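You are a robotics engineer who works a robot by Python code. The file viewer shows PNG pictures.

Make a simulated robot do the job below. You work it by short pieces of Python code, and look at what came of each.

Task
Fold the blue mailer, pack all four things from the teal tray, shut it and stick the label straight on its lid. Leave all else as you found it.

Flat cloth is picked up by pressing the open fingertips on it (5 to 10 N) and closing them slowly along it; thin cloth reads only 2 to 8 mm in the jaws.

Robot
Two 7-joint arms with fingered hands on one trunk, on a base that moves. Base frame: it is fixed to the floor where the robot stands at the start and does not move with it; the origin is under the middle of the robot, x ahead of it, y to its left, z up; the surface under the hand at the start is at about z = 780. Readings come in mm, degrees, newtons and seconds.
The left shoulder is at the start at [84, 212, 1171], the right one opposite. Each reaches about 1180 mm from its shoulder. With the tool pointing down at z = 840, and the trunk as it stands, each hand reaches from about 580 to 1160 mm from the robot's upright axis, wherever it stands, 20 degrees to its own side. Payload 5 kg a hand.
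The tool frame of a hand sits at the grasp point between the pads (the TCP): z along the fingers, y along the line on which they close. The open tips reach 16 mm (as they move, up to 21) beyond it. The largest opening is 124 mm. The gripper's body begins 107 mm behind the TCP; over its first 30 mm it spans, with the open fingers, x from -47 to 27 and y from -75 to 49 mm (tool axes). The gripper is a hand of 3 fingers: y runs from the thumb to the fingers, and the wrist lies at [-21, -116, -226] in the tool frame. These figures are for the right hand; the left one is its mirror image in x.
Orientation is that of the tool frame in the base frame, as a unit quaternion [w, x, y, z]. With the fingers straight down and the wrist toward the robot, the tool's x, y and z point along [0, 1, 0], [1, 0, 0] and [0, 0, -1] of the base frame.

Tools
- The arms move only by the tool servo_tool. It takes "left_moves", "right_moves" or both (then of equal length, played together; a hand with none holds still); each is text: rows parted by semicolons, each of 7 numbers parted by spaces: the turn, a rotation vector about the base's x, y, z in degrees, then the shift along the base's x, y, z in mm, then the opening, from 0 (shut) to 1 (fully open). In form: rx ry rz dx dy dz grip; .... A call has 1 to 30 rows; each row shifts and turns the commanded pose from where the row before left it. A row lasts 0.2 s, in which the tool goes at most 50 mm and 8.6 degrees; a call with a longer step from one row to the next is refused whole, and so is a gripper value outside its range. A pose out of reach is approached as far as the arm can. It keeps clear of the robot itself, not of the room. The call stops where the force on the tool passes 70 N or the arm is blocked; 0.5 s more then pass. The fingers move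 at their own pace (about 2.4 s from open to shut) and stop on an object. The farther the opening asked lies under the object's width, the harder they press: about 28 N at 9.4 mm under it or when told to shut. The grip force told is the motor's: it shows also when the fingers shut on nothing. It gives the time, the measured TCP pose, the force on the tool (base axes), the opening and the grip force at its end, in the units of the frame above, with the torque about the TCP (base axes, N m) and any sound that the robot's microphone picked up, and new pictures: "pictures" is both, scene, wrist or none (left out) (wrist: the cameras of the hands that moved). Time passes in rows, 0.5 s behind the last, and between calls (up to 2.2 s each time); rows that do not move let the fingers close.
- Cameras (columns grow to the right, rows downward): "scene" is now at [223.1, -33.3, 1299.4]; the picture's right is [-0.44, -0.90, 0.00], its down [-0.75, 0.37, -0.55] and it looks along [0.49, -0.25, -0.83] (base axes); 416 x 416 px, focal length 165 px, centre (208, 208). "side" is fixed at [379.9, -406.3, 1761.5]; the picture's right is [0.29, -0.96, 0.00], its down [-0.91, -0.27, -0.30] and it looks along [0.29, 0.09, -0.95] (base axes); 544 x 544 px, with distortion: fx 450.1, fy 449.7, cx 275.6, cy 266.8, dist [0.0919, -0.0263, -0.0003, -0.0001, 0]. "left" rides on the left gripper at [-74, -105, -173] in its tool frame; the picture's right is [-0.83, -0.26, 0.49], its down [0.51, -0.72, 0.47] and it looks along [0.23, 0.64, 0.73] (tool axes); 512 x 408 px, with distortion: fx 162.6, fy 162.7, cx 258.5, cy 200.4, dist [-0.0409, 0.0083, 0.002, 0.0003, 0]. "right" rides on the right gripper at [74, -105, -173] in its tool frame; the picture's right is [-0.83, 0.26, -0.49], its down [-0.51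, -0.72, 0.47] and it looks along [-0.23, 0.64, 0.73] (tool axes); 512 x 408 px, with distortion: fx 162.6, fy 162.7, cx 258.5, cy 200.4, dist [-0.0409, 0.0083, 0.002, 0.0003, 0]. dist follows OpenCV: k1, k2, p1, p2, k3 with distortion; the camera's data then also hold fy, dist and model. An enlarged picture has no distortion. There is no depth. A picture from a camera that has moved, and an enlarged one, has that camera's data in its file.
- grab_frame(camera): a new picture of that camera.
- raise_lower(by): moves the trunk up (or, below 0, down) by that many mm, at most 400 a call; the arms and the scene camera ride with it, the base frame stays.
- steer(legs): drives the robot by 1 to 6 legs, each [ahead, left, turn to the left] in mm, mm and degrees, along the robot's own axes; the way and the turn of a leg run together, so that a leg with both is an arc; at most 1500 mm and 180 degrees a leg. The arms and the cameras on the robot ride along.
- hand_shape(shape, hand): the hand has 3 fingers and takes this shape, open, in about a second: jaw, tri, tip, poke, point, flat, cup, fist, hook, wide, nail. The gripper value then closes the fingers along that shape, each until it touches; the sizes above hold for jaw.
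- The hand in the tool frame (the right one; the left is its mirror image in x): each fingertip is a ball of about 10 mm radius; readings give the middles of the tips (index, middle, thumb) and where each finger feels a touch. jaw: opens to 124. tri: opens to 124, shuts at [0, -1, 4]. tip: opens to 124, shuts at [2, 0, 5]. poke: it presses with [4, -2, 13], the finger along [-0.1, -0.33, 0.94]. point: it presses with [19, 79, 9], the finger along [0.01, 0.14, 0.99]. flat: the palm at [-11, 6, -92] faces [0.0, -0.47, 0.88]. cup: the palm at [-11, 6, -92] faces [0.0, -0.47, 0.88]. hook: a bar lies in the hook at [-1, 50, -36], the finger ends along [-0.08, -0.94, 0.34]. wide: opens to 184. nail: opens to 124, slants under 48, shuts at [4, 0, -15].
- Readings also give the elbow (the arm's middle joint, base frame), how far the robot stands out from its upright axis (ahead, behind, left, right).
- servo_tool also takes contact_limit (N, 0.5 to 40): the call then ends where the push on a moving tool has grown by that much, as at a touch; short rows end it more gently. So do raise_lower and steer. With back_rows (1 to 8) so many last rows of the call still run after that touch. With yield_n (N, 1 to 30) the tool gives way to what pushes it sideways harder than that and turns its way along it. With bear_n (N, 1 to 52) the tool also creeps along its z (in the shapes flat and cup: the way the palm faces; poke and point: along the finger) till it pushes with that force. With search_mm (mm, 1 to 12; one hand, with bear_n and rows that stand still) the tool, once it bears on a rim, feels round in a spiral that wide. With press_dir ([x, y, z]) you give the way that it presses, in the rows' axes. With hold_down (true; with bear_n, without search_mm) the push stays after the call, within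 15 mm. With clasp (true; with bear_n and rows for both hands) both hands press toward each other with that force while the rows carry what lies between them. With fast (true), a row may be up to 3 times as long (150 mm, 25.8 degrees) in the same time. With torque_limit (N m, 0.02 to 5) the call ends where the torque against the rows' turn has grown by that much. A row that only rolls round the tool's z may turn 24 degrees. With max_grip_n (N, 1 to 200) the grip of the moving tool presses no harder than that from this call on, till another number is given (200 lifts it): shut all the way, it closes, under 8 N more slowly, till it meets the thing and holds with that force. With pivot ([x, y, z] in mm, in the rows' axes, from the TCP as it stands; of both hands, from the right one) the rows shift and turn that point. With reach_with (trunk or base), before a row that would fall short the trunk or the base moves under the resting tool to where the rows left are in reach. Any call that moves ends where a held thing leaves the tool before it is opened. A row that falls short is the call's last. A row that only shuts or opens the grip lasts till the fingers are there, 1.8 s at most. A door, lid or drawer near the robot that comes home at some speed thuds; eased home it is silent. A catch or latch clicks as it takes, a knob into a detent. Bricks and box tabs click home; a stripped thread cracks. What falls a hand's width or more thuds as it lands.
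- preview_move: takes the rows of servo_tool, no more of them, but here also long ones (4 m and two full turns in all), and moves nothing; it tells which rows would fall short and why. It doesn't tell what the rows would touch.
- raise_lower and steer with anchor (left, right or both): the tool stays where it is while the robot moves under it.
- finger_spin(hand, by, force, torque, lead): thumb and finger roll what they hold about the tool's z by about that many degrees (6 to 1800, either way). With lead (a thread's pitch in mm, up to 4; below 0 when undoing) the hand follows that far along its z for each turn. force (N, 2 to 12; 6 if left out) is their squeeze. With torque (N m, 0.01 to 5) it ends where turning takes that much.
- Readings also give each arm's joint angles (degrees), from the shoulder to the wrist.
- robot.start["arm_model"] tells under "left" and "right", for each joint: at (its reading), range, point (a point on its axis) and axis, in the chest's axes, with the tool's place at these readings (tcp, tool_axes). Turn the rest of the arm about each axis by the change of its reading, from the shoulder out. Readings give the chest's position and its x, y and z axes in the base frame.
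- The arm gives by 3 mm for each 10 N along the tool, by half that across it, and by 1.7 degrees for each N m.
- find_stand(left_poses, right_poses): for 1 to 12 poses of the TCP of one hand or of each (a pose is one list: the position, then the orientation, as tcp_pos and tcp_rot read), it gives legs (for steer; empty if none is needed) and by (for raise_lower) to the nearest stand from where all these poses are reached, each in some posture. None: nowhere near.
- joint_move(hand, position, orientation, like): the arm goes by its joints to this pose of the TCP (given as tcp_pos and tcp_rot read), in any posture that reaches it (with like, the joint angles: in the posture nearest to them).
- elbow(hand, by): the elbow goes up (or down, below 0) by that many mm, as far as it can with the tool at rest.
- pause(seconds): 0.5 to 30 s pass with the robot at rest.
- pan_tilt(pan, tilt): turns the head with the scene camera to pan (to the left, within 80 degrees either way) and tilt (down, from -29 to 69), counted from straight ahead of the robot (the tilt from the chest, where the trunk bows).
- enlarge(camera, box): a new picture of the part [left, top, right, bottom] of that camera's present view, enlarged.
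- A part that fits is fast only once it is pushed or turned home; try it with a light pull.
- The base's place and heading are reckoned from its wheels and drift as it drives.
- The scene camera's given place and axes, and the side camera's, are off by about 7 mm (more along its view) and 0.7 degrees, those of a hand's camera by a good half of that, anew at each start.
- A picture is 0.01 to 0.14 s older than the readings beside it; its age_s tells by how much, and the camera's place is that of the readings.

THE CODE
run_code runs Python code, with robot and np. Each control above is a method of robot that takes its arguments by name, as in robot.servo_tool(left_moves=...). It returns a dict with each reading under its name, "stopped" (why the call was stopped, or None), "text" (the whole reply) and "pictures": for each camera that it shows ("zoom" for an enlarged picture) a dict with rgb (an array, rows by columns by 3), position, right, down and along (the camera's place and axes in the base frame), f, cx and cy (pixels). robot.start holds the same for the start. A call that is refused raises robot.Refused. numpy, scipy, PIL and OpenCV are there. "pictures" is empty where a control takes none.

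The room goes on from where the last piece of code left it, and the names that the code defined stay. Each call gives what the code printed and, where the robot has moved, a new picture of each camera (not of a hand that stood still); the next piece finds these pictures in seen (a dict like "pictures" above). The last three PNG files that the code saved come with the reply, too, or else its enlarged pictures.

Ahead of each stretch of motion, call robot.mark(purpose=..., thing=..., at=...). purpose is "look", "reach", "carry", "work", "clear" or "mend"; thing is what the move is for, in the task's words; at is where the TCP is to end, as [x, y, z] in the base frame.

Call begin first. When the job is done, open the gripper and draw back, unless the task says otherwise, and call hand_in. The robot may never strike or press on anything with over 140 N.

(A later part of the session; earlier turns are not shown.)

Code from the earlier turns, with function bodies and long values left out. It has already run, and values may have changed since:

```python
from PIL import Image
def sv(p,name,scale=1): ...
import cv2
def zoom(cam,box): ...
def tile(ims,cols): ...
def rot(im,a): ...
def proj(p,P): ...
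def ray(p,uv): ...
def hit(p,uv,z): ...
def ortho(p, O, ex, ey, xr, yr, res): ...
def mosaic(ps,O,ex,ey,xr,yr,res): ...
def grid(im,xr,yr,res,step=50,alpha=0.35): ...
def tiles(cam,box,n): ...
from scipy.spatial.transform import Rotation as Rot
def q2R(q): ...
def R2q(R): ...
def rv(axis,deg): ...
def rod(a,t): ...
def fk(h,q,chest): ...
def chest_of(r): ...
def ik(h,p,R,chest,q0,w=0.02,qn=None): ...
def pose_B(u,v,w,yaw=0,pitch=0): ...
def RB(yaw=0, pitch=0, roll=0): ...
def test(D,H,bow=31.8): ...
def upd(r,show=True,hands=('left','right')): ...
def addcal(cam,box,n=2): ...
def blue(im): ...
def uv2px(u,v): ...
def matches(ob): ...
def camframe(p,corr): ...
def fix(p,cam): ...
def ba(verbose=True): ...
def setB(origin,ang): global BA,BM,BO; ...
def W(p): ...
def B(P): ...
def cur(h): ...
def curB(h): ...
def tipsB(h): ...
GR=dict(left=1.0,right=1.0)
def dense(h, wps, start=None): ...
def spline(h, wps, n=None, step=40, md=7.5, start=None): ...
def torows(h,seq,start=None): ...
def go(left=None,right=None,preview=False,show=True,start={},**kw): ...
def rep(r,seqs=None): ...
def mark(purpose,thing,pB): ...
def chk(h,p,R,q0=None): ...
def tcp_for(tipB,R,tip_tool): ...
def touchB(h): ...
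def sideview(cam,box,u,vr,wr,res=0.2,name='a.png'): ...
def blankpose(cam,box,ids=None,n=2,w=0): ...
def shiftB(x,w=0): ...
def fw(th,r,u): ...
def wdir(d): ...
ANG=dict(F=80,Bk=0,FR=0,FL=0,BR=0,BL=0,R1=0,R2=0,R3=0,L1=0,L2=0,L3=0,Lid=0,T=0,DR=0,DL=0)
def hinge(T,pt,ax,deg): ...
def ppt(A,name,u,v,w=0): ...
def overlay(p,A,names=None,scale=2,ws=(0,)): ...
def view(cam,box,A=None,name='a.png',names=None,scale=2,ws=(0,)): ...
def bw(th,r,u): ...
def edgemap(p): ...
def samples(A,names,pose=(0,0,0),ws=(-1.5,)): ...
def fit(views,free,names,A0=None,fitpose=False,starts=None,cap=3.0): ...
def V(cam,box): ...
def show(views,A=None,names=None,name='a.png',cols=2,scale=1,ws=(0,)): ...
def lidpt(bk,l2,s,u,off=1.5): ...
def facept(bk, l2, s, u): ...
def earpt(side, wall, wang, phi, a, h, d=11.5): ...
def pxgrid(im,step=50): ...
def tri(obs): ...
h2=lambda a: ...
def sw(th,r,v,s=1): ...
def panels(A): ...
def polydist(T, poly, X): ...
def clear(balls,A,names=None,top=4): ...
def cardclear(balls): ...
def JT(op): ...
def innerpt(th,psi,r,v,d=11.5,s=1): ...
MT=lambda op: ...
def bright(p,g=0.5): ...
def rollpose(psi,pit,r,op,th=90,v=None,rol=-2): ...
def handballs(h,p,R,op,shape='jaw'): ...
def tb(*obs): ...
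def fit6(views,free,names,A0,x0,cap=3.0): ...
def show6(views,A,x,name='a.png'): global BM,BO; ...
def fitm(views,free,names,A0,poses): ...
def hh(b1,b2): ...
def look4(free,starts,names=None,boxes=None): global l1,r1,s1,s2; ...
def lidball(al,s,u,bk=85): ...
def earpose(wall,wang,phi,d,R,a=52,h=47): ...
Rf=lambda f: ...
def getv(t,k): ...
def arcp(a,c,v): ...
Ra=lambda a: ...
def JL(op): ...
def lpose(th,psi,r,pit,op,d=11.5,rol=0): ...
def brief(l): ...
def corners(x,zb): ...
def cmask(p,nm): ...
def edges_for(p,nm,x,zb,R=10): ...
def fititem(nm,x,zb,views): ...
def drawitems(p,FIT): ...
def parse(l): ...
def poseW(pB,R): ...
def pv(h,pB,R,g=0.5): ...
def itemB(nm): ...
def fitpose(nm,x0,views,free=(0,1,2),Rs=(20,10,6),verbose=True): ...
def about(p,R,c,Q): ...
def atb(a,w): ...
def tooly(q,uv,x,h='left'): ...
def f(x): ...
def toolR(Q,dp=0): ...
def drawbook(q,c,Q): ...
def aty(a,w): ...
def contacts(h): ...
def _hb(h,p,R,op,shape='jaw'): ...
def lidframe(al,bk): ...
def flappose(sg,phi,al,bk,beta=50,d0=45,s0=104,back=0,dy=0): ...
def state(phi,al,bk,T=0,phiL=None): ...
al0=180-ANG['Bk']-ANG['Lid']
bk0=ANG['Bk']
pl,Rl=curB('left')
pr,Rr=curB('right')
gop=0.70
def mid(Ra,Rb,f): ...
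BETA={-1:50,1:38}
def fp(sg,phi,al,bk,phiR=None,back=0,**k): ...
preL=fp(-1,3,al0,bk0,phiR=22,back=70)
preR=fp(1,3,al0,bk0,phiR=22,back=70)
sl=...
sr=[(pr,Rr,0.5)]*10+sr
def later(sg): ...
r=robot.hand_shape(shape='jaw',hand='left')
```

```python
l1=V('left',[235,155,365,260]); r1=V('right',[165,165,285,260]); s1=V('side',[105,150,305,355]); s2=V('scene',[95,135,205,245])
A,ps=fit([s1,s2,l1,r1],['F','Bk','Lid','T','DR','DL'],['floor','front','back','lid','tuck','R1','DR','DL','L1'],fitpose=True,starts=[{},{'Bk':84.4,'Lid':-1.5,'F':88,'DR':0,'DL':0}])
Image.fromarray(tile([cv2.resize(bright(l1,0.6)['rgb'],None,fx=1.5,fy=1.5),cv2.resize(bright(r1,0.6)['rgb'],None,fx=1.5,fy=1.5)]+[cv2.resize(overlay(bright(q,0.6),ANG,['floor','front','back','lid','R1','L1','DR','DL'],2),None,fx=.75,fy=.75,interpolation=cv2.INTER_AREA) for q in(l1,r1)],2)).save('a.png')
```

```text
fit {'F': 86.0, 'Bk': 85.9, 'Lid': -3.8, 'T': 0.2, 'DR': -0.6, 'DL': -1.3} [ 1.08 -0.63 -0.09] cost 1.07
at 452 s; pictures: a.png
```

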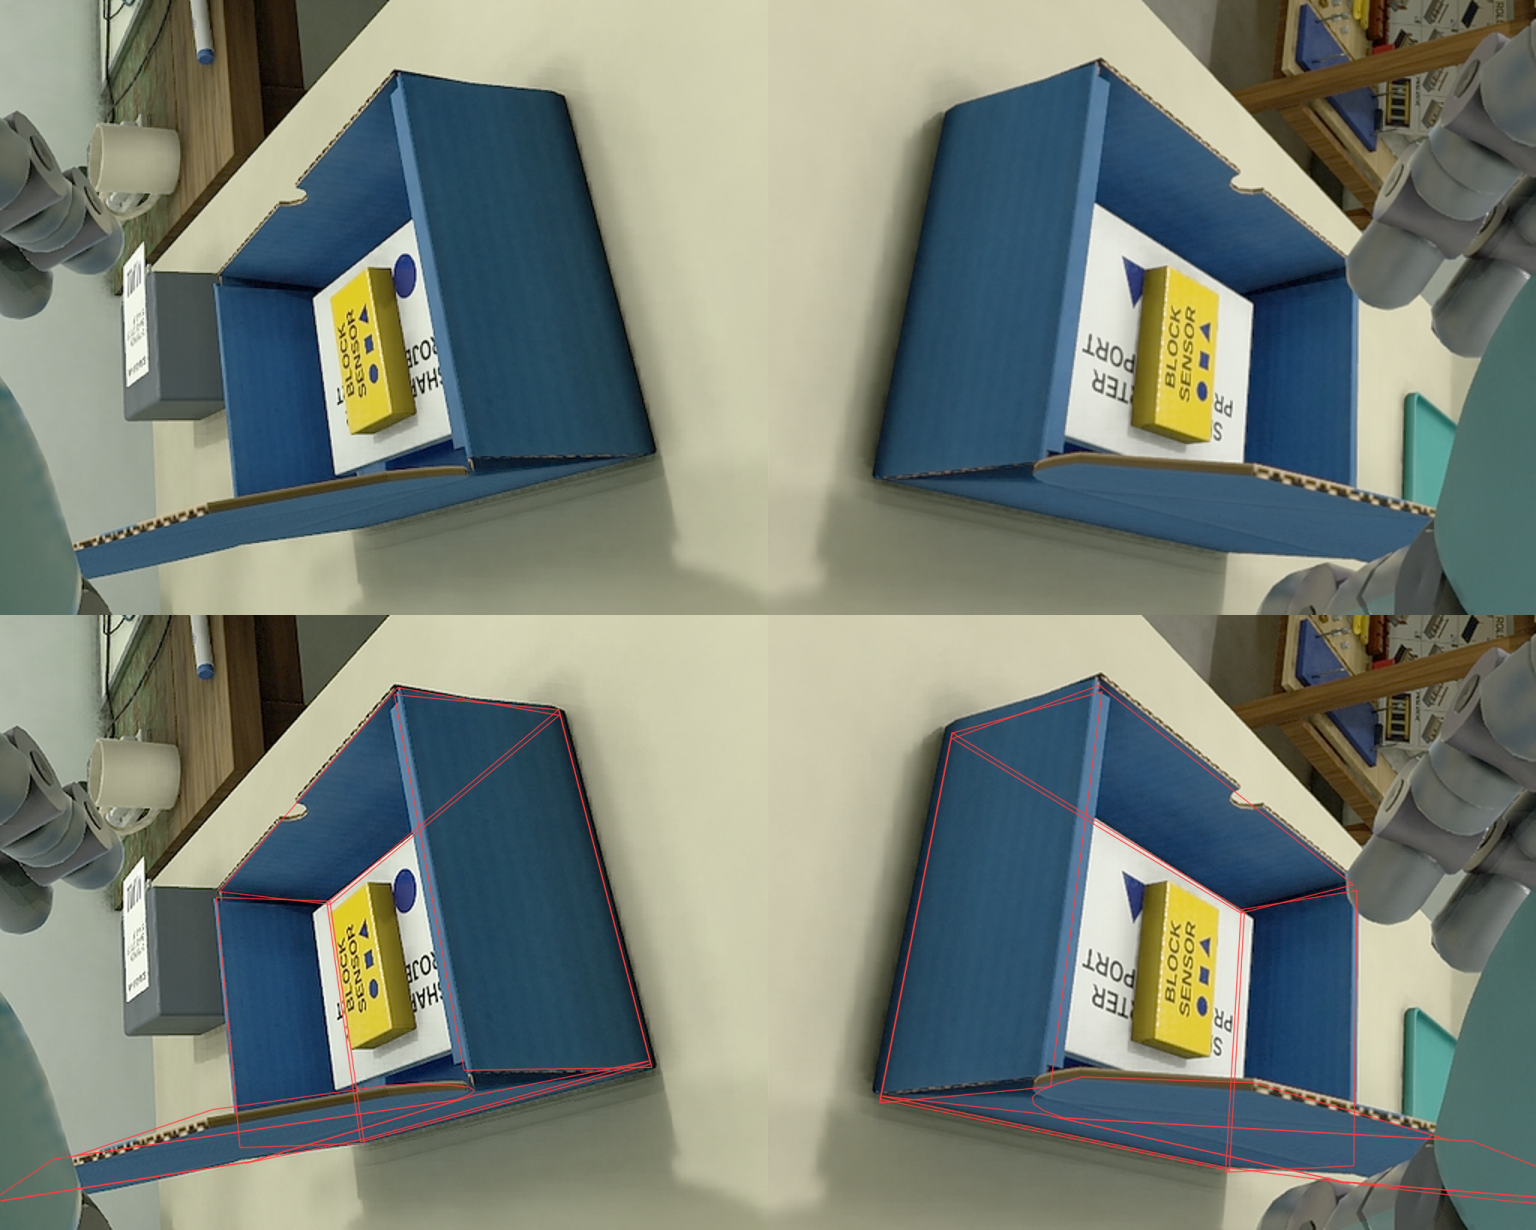

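```python
ANG.update(A); shiftB(ps); bk0=ANG['Bk']; al0=180-bk0-ANG['Lid']; print(al0,bk0)
gL=fp(-1,3,al0,bk0,phiR=22); gR=fp(1,3,al0,bk0,phiR=22)
mark('reach','side flaps of the blue mailer lid',gL[0])
sl=dense('left',[(gL[0],gL[1],0.33,9)]); sr=spline('right',[(gR[0],gR[1],0.33)],n=len(sl))
print(min(clear(handballs('left',a[0],a[1],42),ANG,top=1)[0] for a in sl),min(clear(handballs('right',a[0],a[1],42),ANG,top=1)[0] for a in sr))
sl+=[(gL[0],gL[1],0.33)]; sr+=[(gR[0],gR[1],0.33)]
for f in (3,3,5,9,14):
    sl.append(fp(-1,f,al0,bk0,phiR=22)+(0.0,)); sr.append(fp(1,f,al0,bk0,phiR=22)+(0.0,))
sl.append(fp(-1,20,al0,bk0,phiR=22)+(0.0,)); sr.append(fp(1,20,al0,bk0,phiR=22)+(0.0,))
r=go(left=sl,right=sr,max_grip_n=8)
ANG.update(DR=20,DL=20)
look4(['Bk','Lid','DR','DL'],[{}],names=['floor','front','back','lid','tuck','R1','DR','DL','L1'],boxes=dict(side=[100,150,310,360],scene=[85,130,215,260],left=[190,130,400,310],right=[130,130,340,310]))
```

```text
97.88183919747479 85.94241551536206
(13.5, 'DL', 'thumb', 37) (14.5, 'DR', 'thumb', 39)
t 458.9 stopped: None
  | left_touch: [[-6.6, -3.2, 5.4], [17.5, 1.1, 5.6], [-2.3, -5.7, 0.7]]
  | right_touch: [[7.1, -1.9, 5.4], [-17.9, 5.1, 5.0], [2.3, -3.1, 2.3]]
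  | left joints allow a turn about the tool's z of: [40.0, -140.0]
  | right joints allow a turn about the tool's z of: [110.0, -60.0]
left tcpB [-157.4   81.6  183.4] err [-2.   1.  -0.6] 0.1deg F [-2.9 -0.2  2.3] T [0.07 0.01 0.  ] open 4.5 gf 8.1
   tips [[-157.2, 76.1, 175.1], [-141.1, 78.5, 193.3], [-160.9, 95.6, 180.2]] tool [[-7.8, 4.1, 4.7], [15.9, 10.2, 4.3], [0.4, -14.6, 2.5]]
   q [69.4, 35.0, -50.1, 69.9, 119.2, -99.5, -145.6] elbowB [-451. -279.  330.]
right tcpB [155.1  81.7 183.8] err [ 0.3  0.7 -0.8] 0.3deg F [ 4.4  0.1 -0.4] T [ 0.03 -0.02  0.03] open 3.1 gf 8.6
   tips [[156.8, 72.5, 176.0], [136.2, 77.2, 190.6], [158.4, 92.4, 179.4]] tool [[9.1, 6.8, 4.2], [-16.0, 12.0, 4.8], [0.9, -11.6, 3.0]]
   q [62.7, 38.8, -40.6, 80.8, 110.2, -99.3, -128.1] elbowB [ 503. -227.  308.]
fit {'Bk': 81.0, 'Lid': 6.9, 'DR': 38.5, 'DL': 9.4} [-0.02 -0.06 -0.1 ] cost 1.13
at 459 s; pictures: scene, right, left, side, a.png
```

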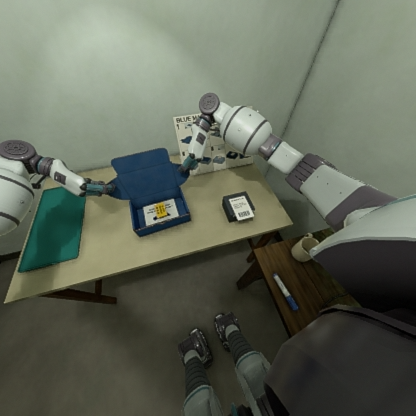

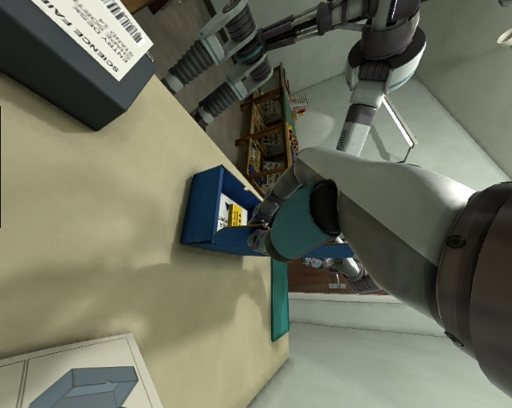

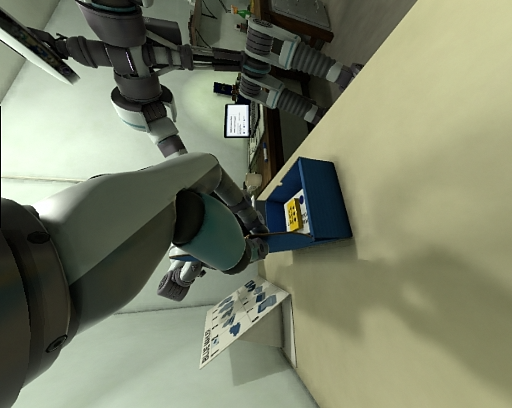

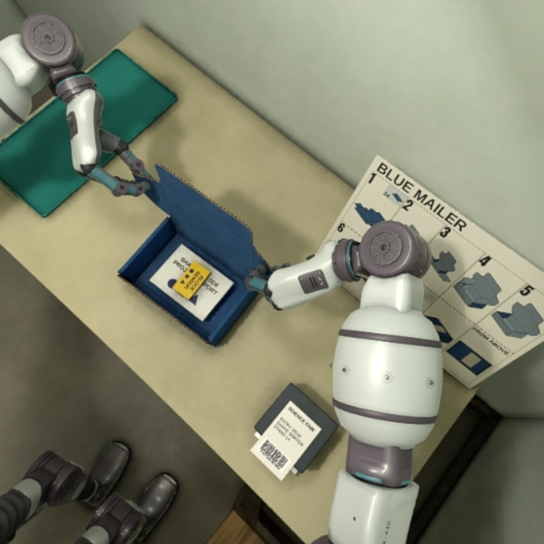

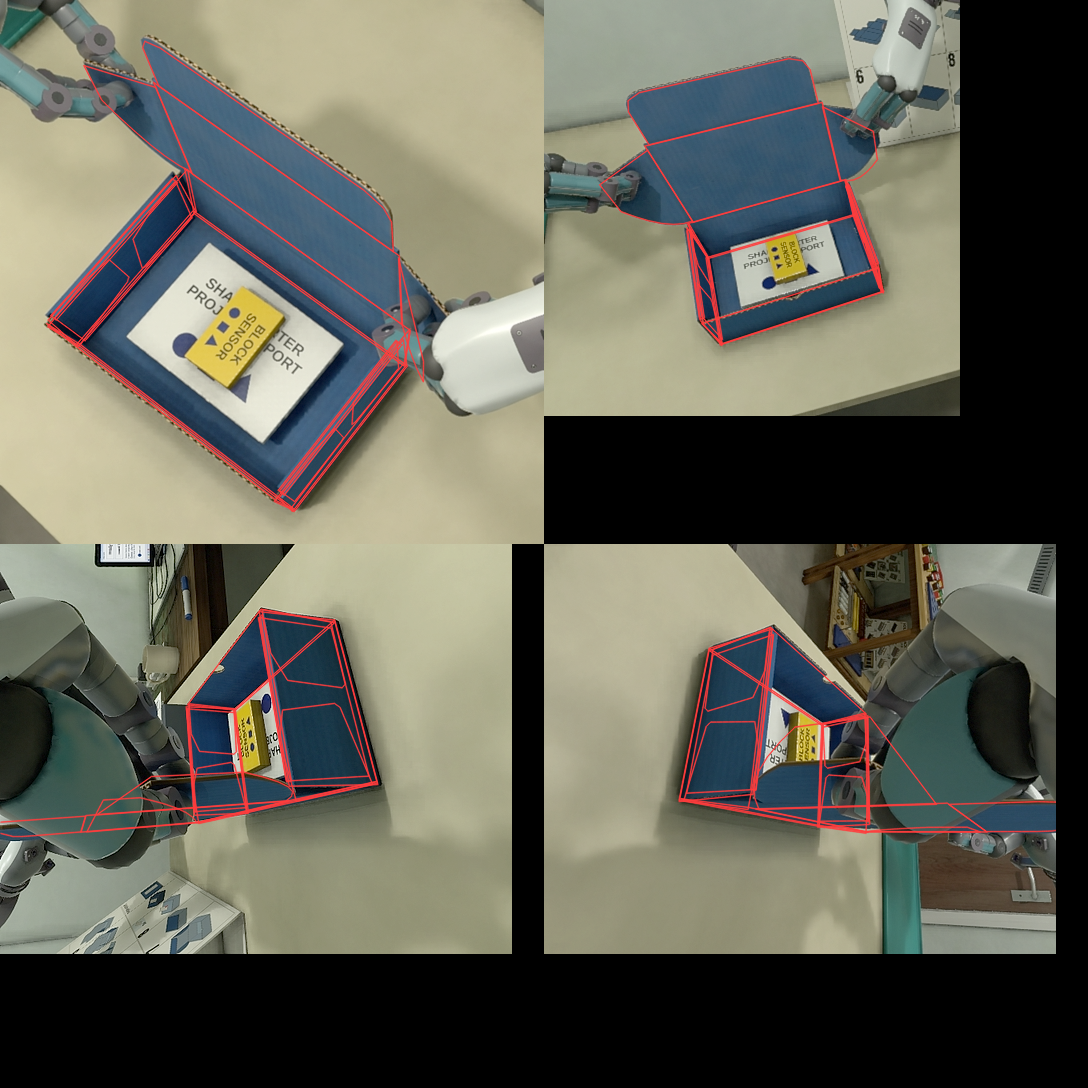

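```python
mark('work','side flaps of the blue mailer lid (fold in)',fp(-1,96,97,85.5,d0=47.5)[0])
sl=[];sr=[]
for f in list(np.linspace(26,96,13)):
    fr=min(f+5*min(1,(f-20)/20),98)
    sl.append(fp(-1,f,97,85.5,phiR=fr,d0=47.5)+(0.0,)); sr.append(fp(1,f,97,85.5,phiR=fr,d0=47.0)+(0.0,))
r=go(left=sl,right=sr)
ANG.update(DR=95,DL=95,Bk=85,Lid=-2)
look4(['Bk','Lid','DR','DL'],[{},{'DR':88,'DL':88}],names=['floor','front','back','lid','tuck','R1','DR','DL','L1'],boxes=dict(side=[100,150,310,360],scene=[95,135,205,245],left=[200,120,440,320],right=[90,120,330,320]))
```

```text
t 462.0 stopped: None
  | left_touch: [[-7.6, -3.6, 5.0], -, [-1.0, -5.5, 2.2]]
  | right_touch: [[7.8, -1.8, 4.5], [-15.8, 0.8, 4.6], [-0.3, -3.4, 2.2]]
  | left joints allow a turn about the tool's z of: [220.0, -230.0]
  | right joints allow a turn about the tool's z of: [200.0, -220.0]
left tcpB [-101.7   45.8  188.2] err [ 2.8 -0.   0.2] 0.4deg F [-2.6  0.3 -1. ] T [ 0.   -0.03  0.02] open 3.3 gf 7.9
   tips [[-97.4, 43.9, 179.4], [-95.9, 61.0, 196.2], [-116.5, 45.8, 186.8]] tool [[-7.8, 4.1, 4.7], [15.9, 7.7, 3.9], [0.4, -14.6, 2.5]]
   q [52.8, 46.6, -49.6, 120.3, 46.3, -50.5, -42.8] elbowB [-517. -402.  287.]
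right tcpB [104.7  48.9 189.5] err [0.  1.8 1. ] 0.7deg F [ 1.8  0.2 -1.1] T [-0.    0.01 -0.01] open 2.8 gf 7.6
   tips [[97.3, 44.2, 181.2], [96.8, 64.8, 193.2], [116.2, 48.9, 186.9]] tool [[9.1, 6.8, 4.2], [-14.6, 9.9, 4.3], [0.0, -11.4, 3.1]]
   q [48.2, 44.5, -39.7, 121.3, 48.8, -64.3, -33.5] elbowB [ 552. -308.  261.]
fit {'Bk': 84.3, 'Lid': -0.1, 'DR': 94.3, 'DL': 95.4} [-1.42 -0.12  0.27] cost 1.08
at 462 s; pictures: scene, right, left, side, a.png
```

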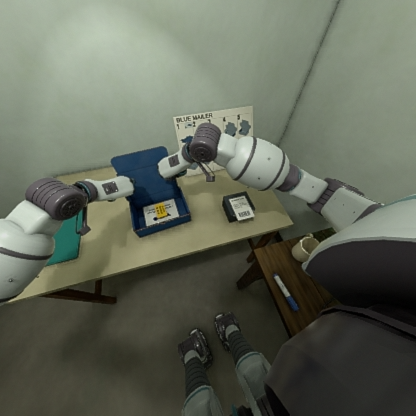

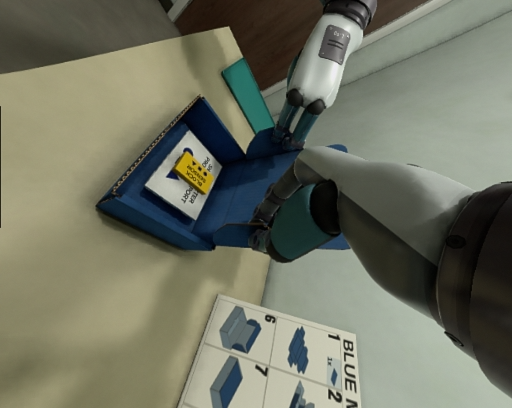

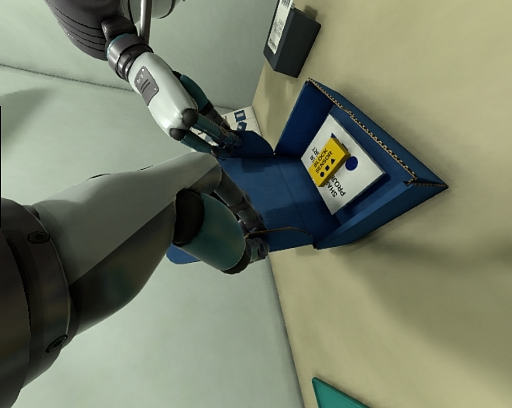

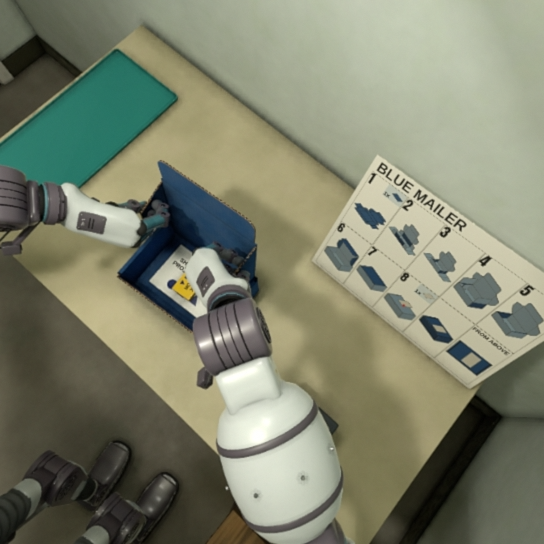

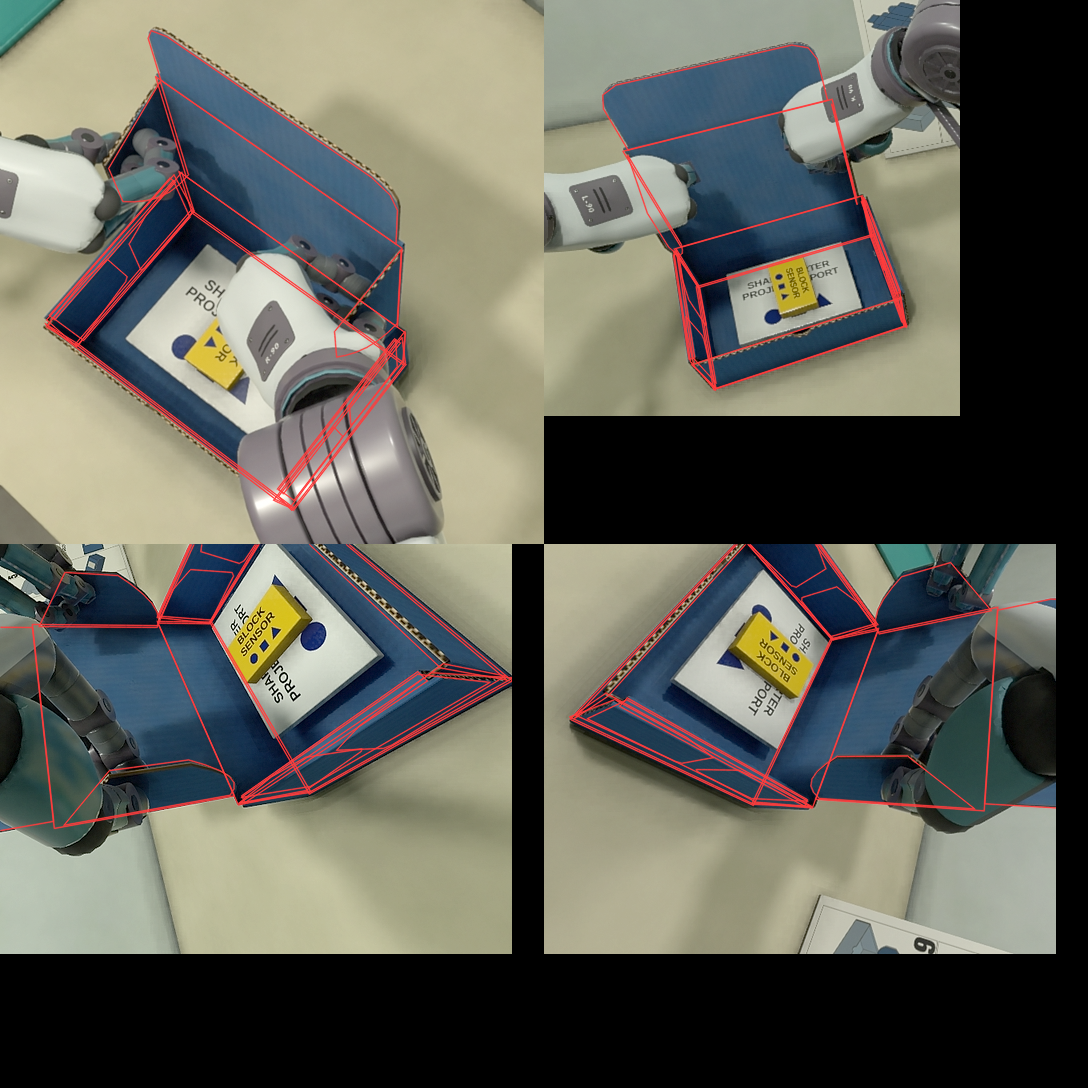

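```python
def lidT(al,bk):
    H,es,n=lidframe(al,bk); return H,np.c_[[1,0,0],es,np.cross([1,0,0],es)]
def carry(p,R,a0,b0,a1,b1):
    H0,M0=lidT(a0,b0); H1,M1=lidT(a1,b1); Q=M1@M0.T; return H1+Q@(p-H0),Q@R
bk1=ANG['Bk']; al1=180-bk1-ANG['Lid']; pl,Rl=curB('left'); pr,Rr=curB('right')
N=10; sl=[];sr=[]
for k in range(1,N+1):
    a=al1+(55-al1)*k/N; b=bk1+(87-bk1)*k/N
    sl.append(carry(pl,Rl,al1,bk1,a,b)+(0.0,)); sr.append(carry(pr,Rr,al1,bk1,a,b)+(0.0,))
mark('work','lid of the blue mailer (side flaps into the box)',sl[-1][0])
r=go(left=sl,right=sr,contact_limit=9)
ANG.update(Bk=87,Lid=180-87-55)
look4(['Bk','Lid','T','DR','DL'],[{},{'Bk':84,'Lid':41}],names=['floor','front','back','lid','tuck','R1','DR','DL','L1'],boxes=dict(side=[90,170,300,380],scene=[95,145,205,255],left=[200,100,460,320],right=[70,100,330,320]))
```

```text
t 466.2 stopped: None
  | left_touch: [[-8.1, -2.9, 4.5], -, [0.1, -5.8, 1.9]]
  | right_touch: [[8.0, 0.0, 5.3], [-16.3, 1.2, 4.6], [0.0, -3.3, 3.3]]
  | left joints allow a turn about the tool's z of: [140.0, -80.0]
  | right joints allow a turn about the tool's z of: [50.0, -180.0]
left tcpB [-101.3  -22.1  137.2] err [-1.2 -0.6  1.1] 0.4deg F [-1.3 -0.8  2.7] T [-0.02 -0.01  0.05] open 3.4 gf 8.1
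   tips [[-97.0, -17.8, 129.3], [-95.5, -15.7, 153.1], [-116.1, -21.2, 136.2]] tool [[-7.8, 4.1, 4.7], [15.9, 7.7, 3.9], [0.4, -14.6, 2.5]]
   q [12.1, 38.2, -31.4, 122.3, -9.5, -10.1, -43.8] elbowB [-448. -614.  163.]
right tcpB [106.2 -22.9 138.5] err [-0.2 -2.1  0.1] 0.6deg F [ 1.6 -1.1  1.6] T [-0.    0.01  0.02] open 2.2 gf 7.9
   tips [[98.3, -19.4, 127.9], [98.9, -13.3, 151.6], [117.7, -21.3, 136.6]] tool [[9.9, 7.3, 5.9], [-14.5, 9.4, 4.3], [0.0, -11.4, 3.1]]
   q [12.3, 40.2, -32.5, 129.7, -12.7, -29.9, -30.8] elbowB [ 545. -522.  171.]
fit {'Bk': 86.6, 'Lid': 34.4, 'T': 11.9, 'DR': 95.8, 'DL': 96.7} [ 0.92 -2.41 -0.35] cost 1.14
at 466 s; pictures: scene, right, left, side, a.png
```

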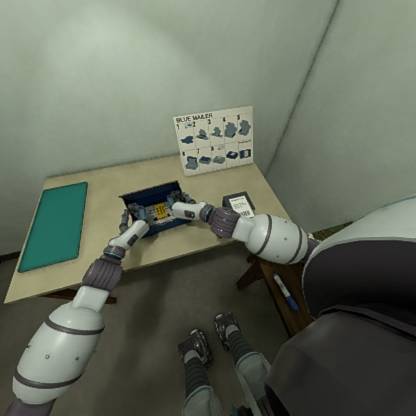

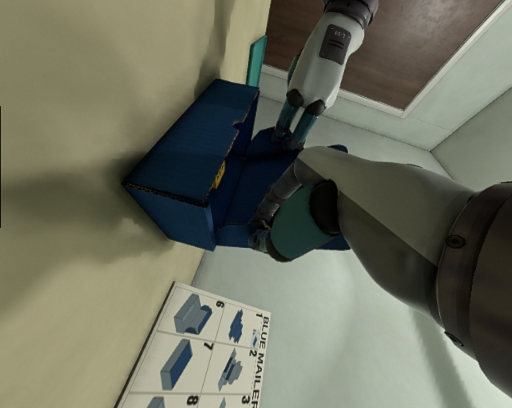

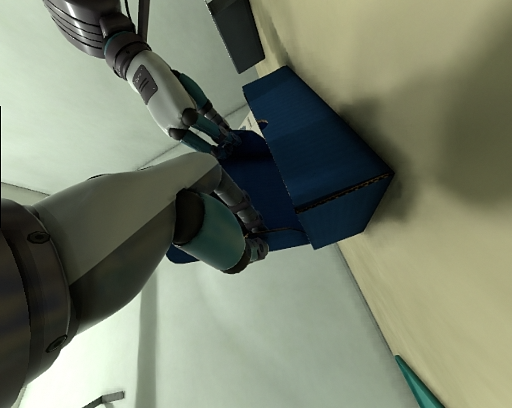

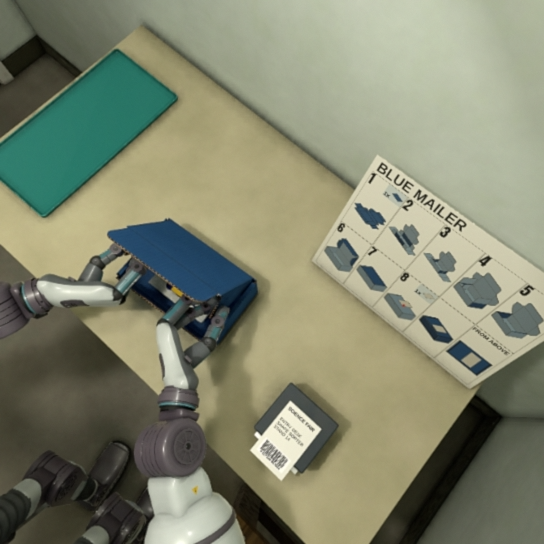

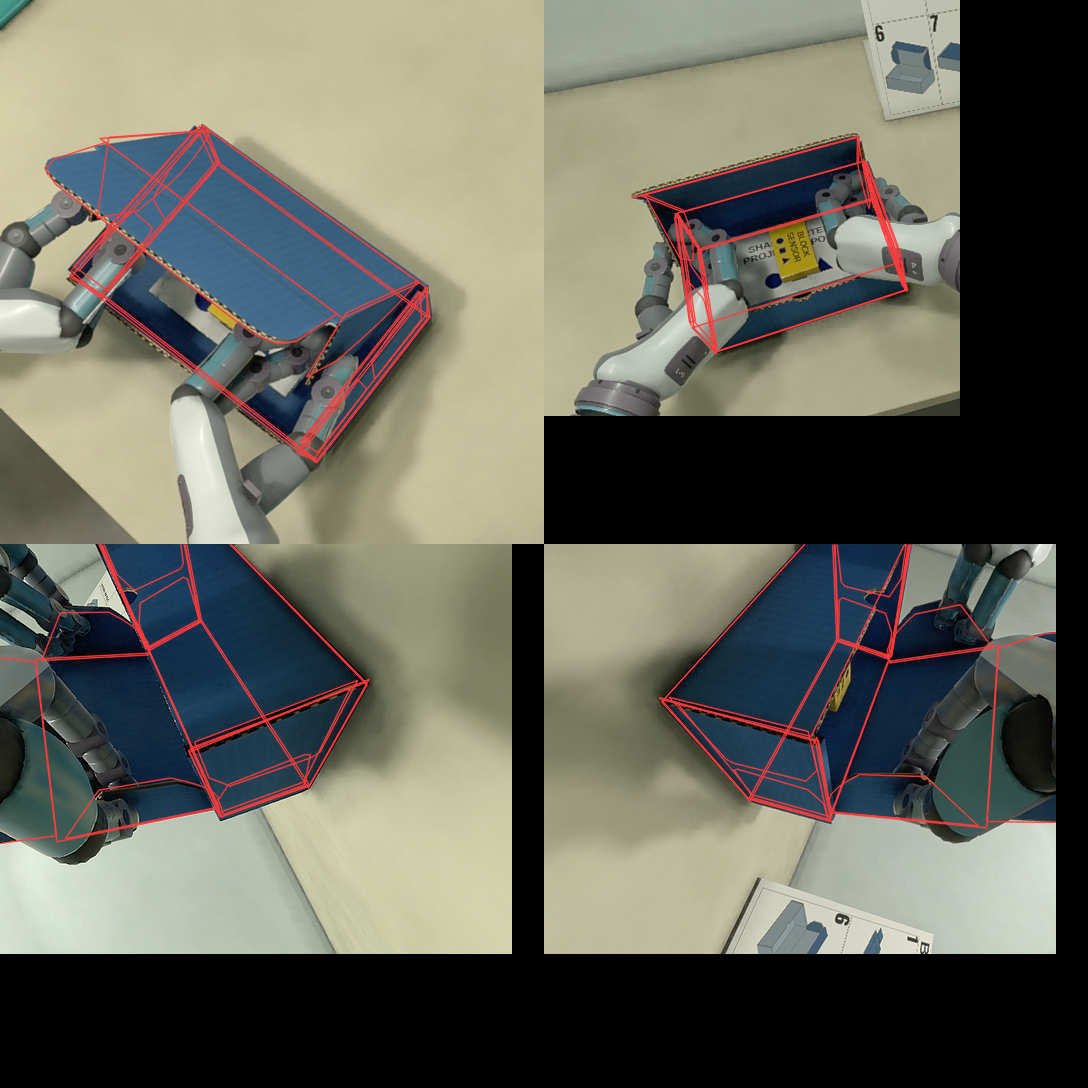

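```python
ANG.update(T=0)
A,ps=fit([s1,s2,l1,r1],['Bk','Lid','DR','DL'],['floor','front','back','lid','tuck','R1','DR','DL','L1'],fitpose=True,starts=[{'Bk':84,'Lid':41},{'Bk':87,'Lid':38},{'Bk':89,'Lid':35}])
ANG.update(A); shiftB(ps); print('alpha',180-ANG['Bk']-ANG['Lid'])
zs=[V('side',[200,265,270,335]),V('left',[265,205,335,260]),V('right',[180,205,250,260]),V('scene',[113,185,153,225])]
Image.fromarray(tile([bright(q,0.5)['rgb'] for q in zs],2)).save('a.png'); show([bright(x,0.7) for x in (s1,s2)],name='b.png')
```

```text
fit {'Bk': 86.6, 'Lid': 37.5, 'DR': 95.4, 'DL': 93.7} [-0.41  0.17  0.29] cost 1.13
alpha 55.8864583509503
at 466 s; pictures: a.png, b.png
```

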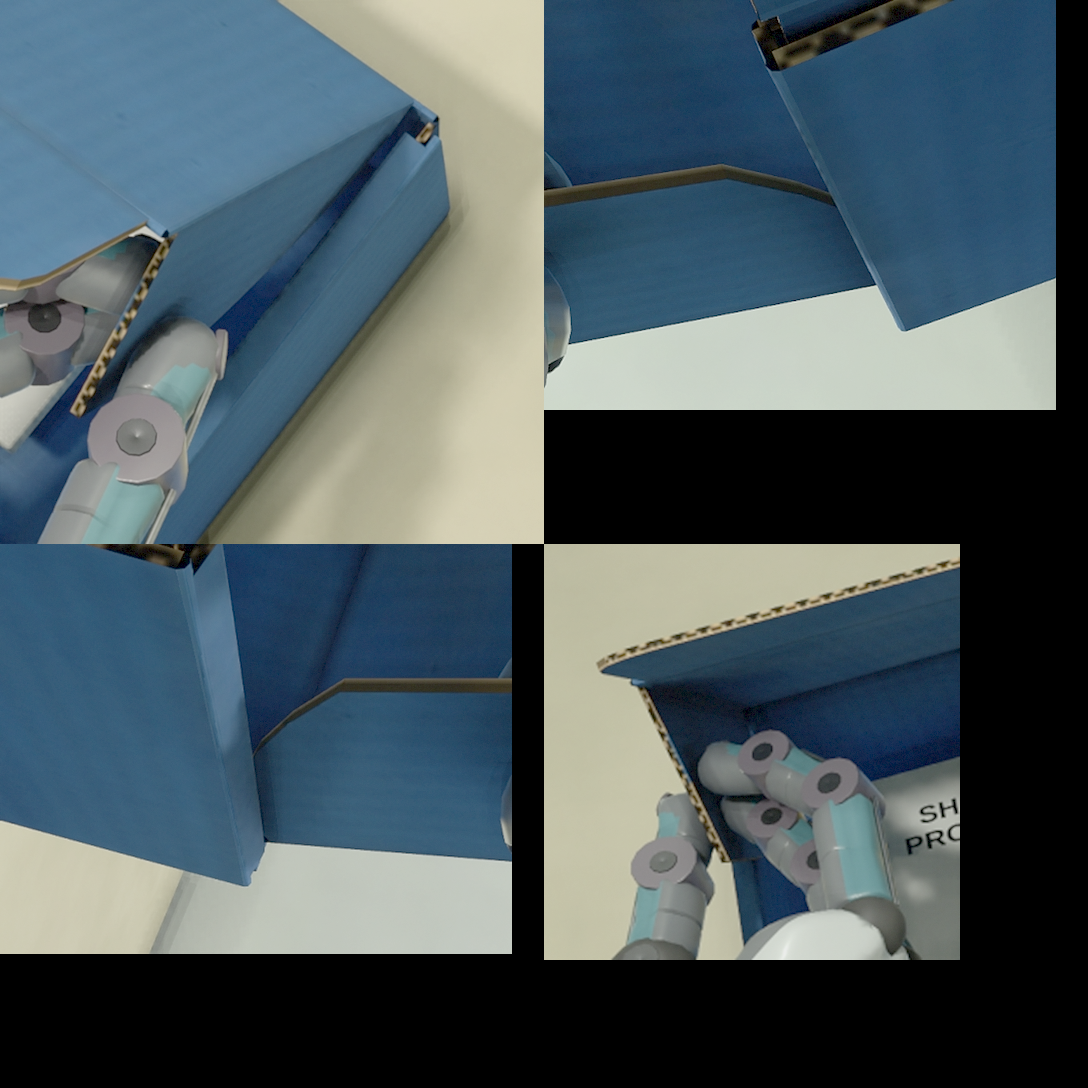

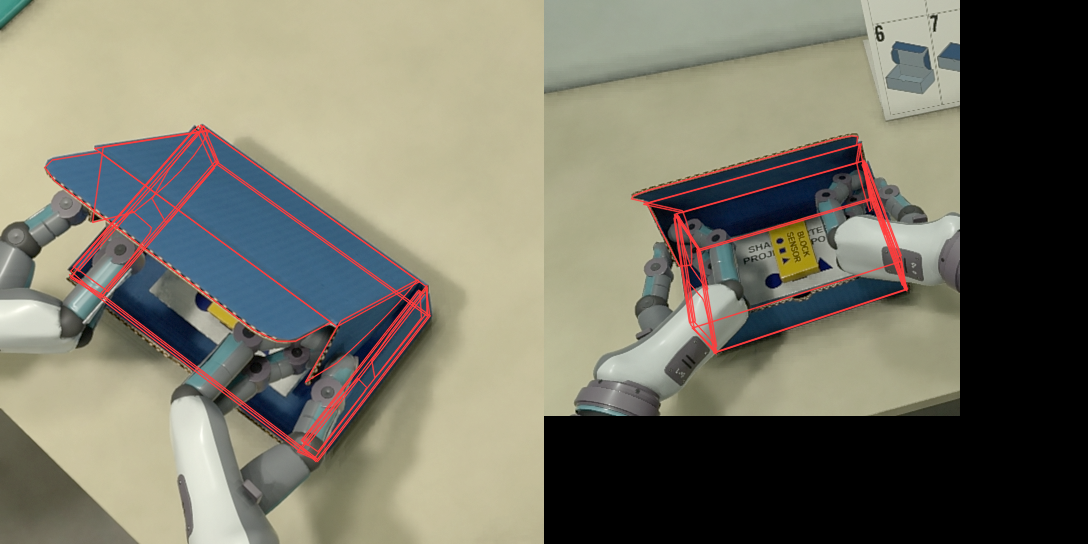

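```python
def tuckball(al,T,r,bk,u=8,off=11):
    H,es,n=lidframe(al,bk); t=np.radians(T); et=np.cos(t)*es+np.sin(t)*n; no=np.sin(t)*es-np.cos(t)*n
    return H+149.5*es+r*et+off*no+np.array([u,0,0])
TH=np.array([0,-61.3,3.7]); FI=np.array([-4,59.8,4.8]); GT=0.81
def tuckpose(al,T,r,bk,pitch=None,off=11,pmin=-17):
    c=tuckball(al,T,r,bk,off=off); H,es,n=lidframe(al,bk)
    if pitch is None:
        from scipy.optimize import brentq
        pitch=max(pmin,brentq(lambda a:-(c+RB(0,a,0)@(FI-TH)-H)@n-11.5,-70,40))
    R=RB(0,pitch,0); return c-R@TH,R,pitch
bk2=ANG['Bk']; al2=180-bk2-ANG['Lid']; pr,Rr=curB('right'); pl,Rl=curB('left')
pre=tuckpose(al2,0,60,bk2,-17,off=24)
GR['right']=0.36
sr=[(pr+np.array([1.5,0,0]),Rr,0.36),(pr+np.array([4,0,0]),Rr,0.36),(pr+np.array([5,0,0])-Rr[:,2]*5,Rr,0.36)]
sr+=spline('right',[(pr+np.array([8,0,0])-Rr[:,2]*60,Rr,0.36),((140,-112,225),mid(Rr,pre[1],0.25),0.5),((115,-70,305),mid(Rr,pre[1],0.58),GT),((50,0,322),mid(Rr,pre[1],0.88),GT),(pre[0]+np.array([0,10,28]),pre[1],GT),(pre[0],pre[1],GT)],step=34,md=7.5,start=sr[-1])
bl=handballs('left',pl,Rl,3); print(len(sr))
for p,R,g in sr[3:]:
    b=handballs('right',p,R,g*124); print(p.round(0),clear(b,ANG,top=1),hh(b,bl)[0],[c.round(0).tolist() for n,c,r_ in b if n=='cam'])
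fut=[tuckpose(a,T,r_,bk2) for a,T,r_ in((al2,30,55),(al2,60,49.5),(50,78,46),(44,92,43),(38,103,41),(32,107,40.5),(22,104,40.5))]
for (p,R,a),(al_,T) in zip(fut,((al2,30),(al2,60),(50,78),(44,92),(38,103),(32,107),(22,104))):
    b=handballs('right',p,R,100); print(p.round(0),round(a),clear(b,state(90,al_,bk2,T),top=3),hh(b,bl)[0])
r=go(right=sr[3::2]+[sr[-1]]+[(p,R,GT) for p,R,a in fut],preview=True)
```

```text
22
[109. -61. 149.] [(20.4, 'DR', 'index', 11)] (68.5, 'middle', 'middle') [[189.0, -259.0, 125.0]]
[109. -82. 162.] [(41.1, 'DR', 'index', 11)] (71.3, 'middle', 'middle') [[184.0, -283.0, 141.0]]
[117. -95. 177.] [(51.8, 'DR', 'index', 11)] (85.0, 'index', 'middle') [[173.0, -303.0, 169.0]]
[ 128. -105.  196.] [(46.4, 'tuck', 'middle', 23)] (102.4, 'index', 'middle') [[166.0, -317.0, 201.0]]
[ 138. -111.  214.] [(37.0, 'tuck', 'middle', 19)] (120.5, 'index', 'middle') [[158.0, -325.0, 234.0]]
[ 140. -112.  231.] [(19.5, 'tuck', 'middle', 23)] (129.4, 'index', 'middle') [[143.0, -324.0, 266.0]]
[ 138. -108.  249.] [(13.8, 'tuck', 'middle', 23)] (138.8, 'index', 'middle') [[125.0, -317.0, 300.0]]
[ 133. -100.  268.] [(9.9, 'tuck', 'index', 11)] (148.1, 'index', 'middle') [[106.0, -303.0, 335.0]]
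[128. -90. 285.] [(15.5, 'tuck', 'index', 11)] (156.9, 'index', 'middle') [[87.0, -284.0, 369.0]]
[121. -79. 298.] [(28.5, 'tuck', 'index', 11)] (164.3, 'index', 'middle') [[68.0, -262.0, 398.0]]
[114. -68. 306.] [(39.6, 'tuck', 'index', 11)] (168.7, 'index', 'middle') [[51.0, -238.0, 423.0]]
[104. -56. 311.] [(50.4, 'tuck', 'index', 11)] (170.4, 'index', 'middle') [[33.0, -211.0, 444.0]]
[ 90. -42. 316.] [(63.0, 'tuck', 'index', 11)] (171.2, 'index', 'middle') [[14.0, -180.0, 463.0]]
[ 75. -27. 320.] [(64.1, 'tuck', 'thumb', 39)] (172.1, 'index', 'middle') [[-5.0, -146.0, 480.0]]
[ 59. -10. 322.] [(61.3, 'tuck', 'thumb', 39)] (173.7, 'index', 'middle') [[-22.0, -110.0, 494.0]]
[ 42.  10. 320.] [(58.1, 'tuck', 'thumb', 39)] (169.1, 'thumb', 'middle') [[-38.0, -73.0, 502.0]]
[ 20.  37. 303.] [(47.1, 'tuck', 'thumb', 39)] (147.6, 'thumb', 'middle') [[-57.0, -30.0, 492.0]]
[  8.  54. 278.] [(38.5, 'tuck', 'thumb', 39)] (126.6, 'thumb', 'middle') [[-66.0, 2.0, 474.0]]
[  8.  44. 248.] [(13.2, 'tuck', 'thumb', 39)] (97.6, 'thumb', 'middle') [[-66.0, -6.0, 445.0]]
[  8.  13. 219.] -17 [(0.2, 'tuck', 'thumb', 39), (44.9, 'lid', 'thumb', 39), (46.2, 'lid', 'index', 11)] (67.6, 'thumb', 'middle')
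[  8.   7. 193.] -17 [(0.1, 'tuck', 'thumb', 39), (26.8, 'lid', 'index', 11), (26.8, 'lid', 'middle', 23)] (47.6, 'thumb', 'middle')
[  8.  -1. 164.] -17 [(-0.1, 'tuck', 'thumb', 39), (11.3, 'lid', 'index', 11), (11.3, 'lid', 'middle', 23)] (33.7, 'thumb', 'middle')
[  8.  -3. 141.] -17 [(-0.2, 'tuck', 'thumb', 39), (0.4, 'lid', 'index', 11), (0.4, 'lid', 'middle', 23)] (29.7, 'thumb', 'middle')
[  8.  -3. 127.] -11 [(-0.2, 'tuck', 'thumb', 39), (0.4, 'lid', 'index', 11), (0.4, 'lid', 'middle', 23)] (26.5, 'thumb', 'middle')
[  8.  -5. 117.] -5 [(-1.1, 'lid', 'thumb', 33), (-1.1, 'tuck', 'thumb', 33), (0.4, 'lid', 'index', 11)] (24.7, 'thumb', 'middle')
[  8. -13. 102.] 5 [(-0.2, 'tuck', 'thumb', 39), (0.4, 'lid', 'index', 11), (0.4, 'lid', 'middle', 23)] (22.5, 'thumb', 'middle')
18 rows; right hand would fall short: row 3, 4, 5, 6, 7, 8, 9, 10, 11, 12 (row 3: joint 4 at its end (1 is at the shoulder); short by 35.0 mm and 11.0 degrees; another posture of the arm reaches the last pose; with reach_with the robot looks for a place from which the rows are in reach)
right fingertips at the last pose, as now bent (base frame): [[575.0, -157.0, 881.0], [568.0, -181.0, 882.0], [553.0, -160.0, 881.0]]
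at 466 s; pictures: scene, side
```

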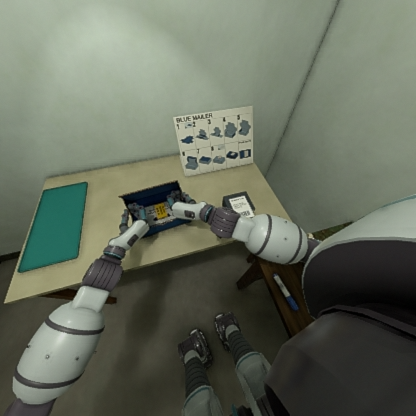

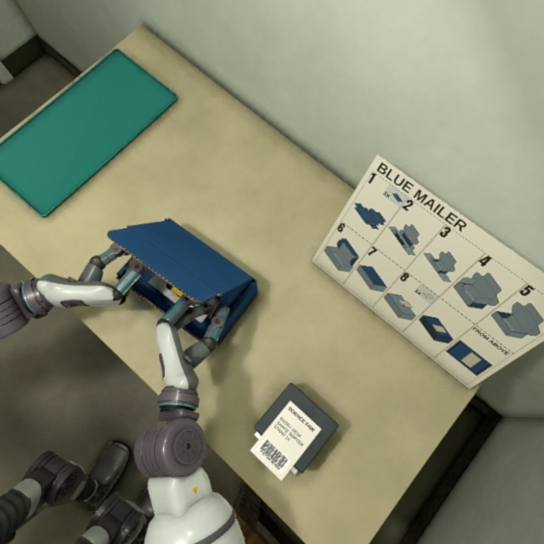

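```python
GT=0.66; TH=np.array([0,-(62*GT+10.7),3.5]); FI=np.array([-4,62*GT+9.8,4.8]); PM=-10
pre=tuckpose(al2,0,62,bk2,PM,off=24)
GR['right']=0.36
sr=[(pr+np.array([1.5,0,0]),Rr,0.36),(pr+np.array([4,0,0]),Rr,0.36),(pr+np.array([5,0,0])-Rr[:,2]*5,Rr,0.36)]
sr+=spline('right',[(pr+np.array([10,0,0])-Rr[:,2]*48,Rr,0.36),((175,-62,168),RB(88,0,-52),0.36),((200,-5,225),RB(66,0,-22),0.5),((140,48,285),RB(34,-6,-4),GT),((45,50,290),RB(8,PM,0),GT),(pre[0]+np.array([2,10,18]),pre[1],GT),(pre[0],pre[1],GT)],step=34,md=7.5,start=sr[-1])
print(len(sr))
for p,R,g in sr[3:]:
    b=handballs('right',p,R,g*124); print(p.round(0),clear(b,ANG,top=1),[c.round(0).tolist() for n,c,r_ in b if n=='cam'],round(np.linalg.norm(p+R@np.array([-21,-116,-226])-np.array([256,-552,552]))))
KEY=((al2,30,57),(al2,60,52),(50,78,49),(44,92,47),(38,103,46),(32,107,46),(22,104,46))
fut=[tuckpose(a,T,r_,bk2,pmin=PM) for a,T,r_ in KEY]
for (p,R,a),(al_,T,_) in zip(fut,KEY):
    b=handballs('right',p,R,GT*124); st_=state(90,al_,bk2,T); print(p.round(0),round(a),clear([x for x in b if x[0]!='thumb'],st_,top=1),clear(b[24:36],st_,top=1),clear(b,st_,names=['front'],top=1),hh(b,bl)[0])
r=go(right=sr[3::2]+[sr[-1]]+[(p,R,GT) for p,R,a in fut],preview=True)
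```

```text
23
[111. -63. 151.] [(19.6, 'DR', 'index', 11)] [[191.0, -261.0, 127.0]] 420
[121. -66. 158.] [(17.9, 'DR', 'index', 11)] [[206.0, -263.0, 152.0]] 404
[149. -64. 162.] [(18.7, 'DR', 'index', 11)] [[241.0, -258.0, 181.0]] 394
[173. -62. 167.] [(34.1, 'DR', 'middle', 22)] [[271.0, -249.0, 211.0]] 394
[182. -58. 175.] [(32.0, 'DR', 'middle', 21)] [[270.0, -244.0, 236.0]] 394
[189. -48. 185.] [(16.4, 'tuck', 'middle', 15)] [[265.0, -234.0, 264.0]] 399
[194. -35. 197.] [(8.7, 'tuck', 'middle', 15)] [[259.0, -217.0, 293.0]] 411
[198. -21. 210.] [(19.2, 'tuck', 'index', 3)] [[252.0, -197.0, 322.0]] 428
[200.  -8. 222.] [(28.9, 'tuck', 'index', 3)] [[244.0, -175.0, 350.0]] 449
[198.   3. 234.] [(43.7, 'lid', 'index', 10)] [[229.0, -158.0, 373.0]] 463
[191.  16. 248.] [(57.8, 'lid', 'index', 11)] [[208.0, -139.0, 396.0]] 477
[179.  29. 263.] [(74.0, 'lid', 'index', 11)] [[183.0, -118.0, 419.0]] 494
[164.  40. 275.] [(89.6, 'lid', 'index', 11)] [[157.0, -98.0, 440.0]] 510
[148.  47. 283.] [(82.0, 'tuck', 'thumb', 39)] [[130.0, -80.0, 457.0]] 525
[131.  48. 286.] [(67.1, 'tuck', 'thumb', 39)] [[102.0, -68.0, 465.0]] 533
[108.  49. 288.] [(51.5, 'tuck', 'thumb', 39)] [[66.0, -58.0, 470.0]] 538
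[ 80.  50. 289.] [(44.3, 'tuck', 'thumb', 39)] [[28.0, -47.0, 475.0]] 546
[ 51.  50. 290.] [(44.1, 'tuck', 'thumb', 39)] [[-10.0, -36.0, 478.0]] 558
[ 17.  47. 283.] [(37.0, 'tuck', 'thumb', 39)] [[-53.0, -30.0, 472.0]] 568
[  8.  34. 259.] [(12.8, 'tuck', 'thumb', 39)] [[-66.0, -39.0, 448.0]] 562
[  8.   3. 229.] -10 [(42.6, 'lid', 'index', 11)] [(17.1, 'tuck', 'thumb', 11)] [(151.3, 'front', 'thumb', 39)] (68.2, 'thumb', 'middle')
[  8.  -3. 201.] -10 [(22.0, 'lid', 'index', 11)] [(19.4, 'tuck', 'thumb', 11)] [(123.1, 'front', 'thumb', 39)] (47.6, 'thumb', 'middle')
[  8. -12. 172.] -10 [(8.1, 'lid', 'index', 11)] [(17.0, 'tuck', 'thumb', 11)] [(92.3, 'front', 'thumb', 39)] (33.9, 'thumb', 'middle')
[  8. -14. 148.] -8 [(0.5, 'lid', 'index', 11)] [(12.9, 'tuck', 'thumb', 11)] [(67.4, 'front', 'thumb', 39)] (30.9, 'thumb', 'middle')
[  8. -14. 132.] -2 [(0.5, 'lid', 'index', 11)] [(9.6, 'tuck', 'thumb', 11)] [(46.7, 'front', 'thumb', 39)] (28.2, 'thumb', 'middle')
[  8. -16. 120.] 4 [(0.5, 'lid', 'index', 11)] [(8.3, 'tuck', 'thumb', 11)] [(29.5, 'front', 'thumb', 39)] (25.7, 'thumb', 'middle')
[  8. -25. 104.] 14 [(0.5, 'lid', 'index', 11)] [(9.3, 'tuck', 'thumb', 11)] [(3.5, 'front', 'thumb', 39)] (23.7, 'thumb', 'middle')
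18 rows; every row is in reach
right fingertips at the last pose, as now bent (base frame): [[563.0, -154.0, 883.0], [557.0, -177.0, 885.0], [543.0, -156.0, 881.0]]
at 466 s; pictures: scene, side
```

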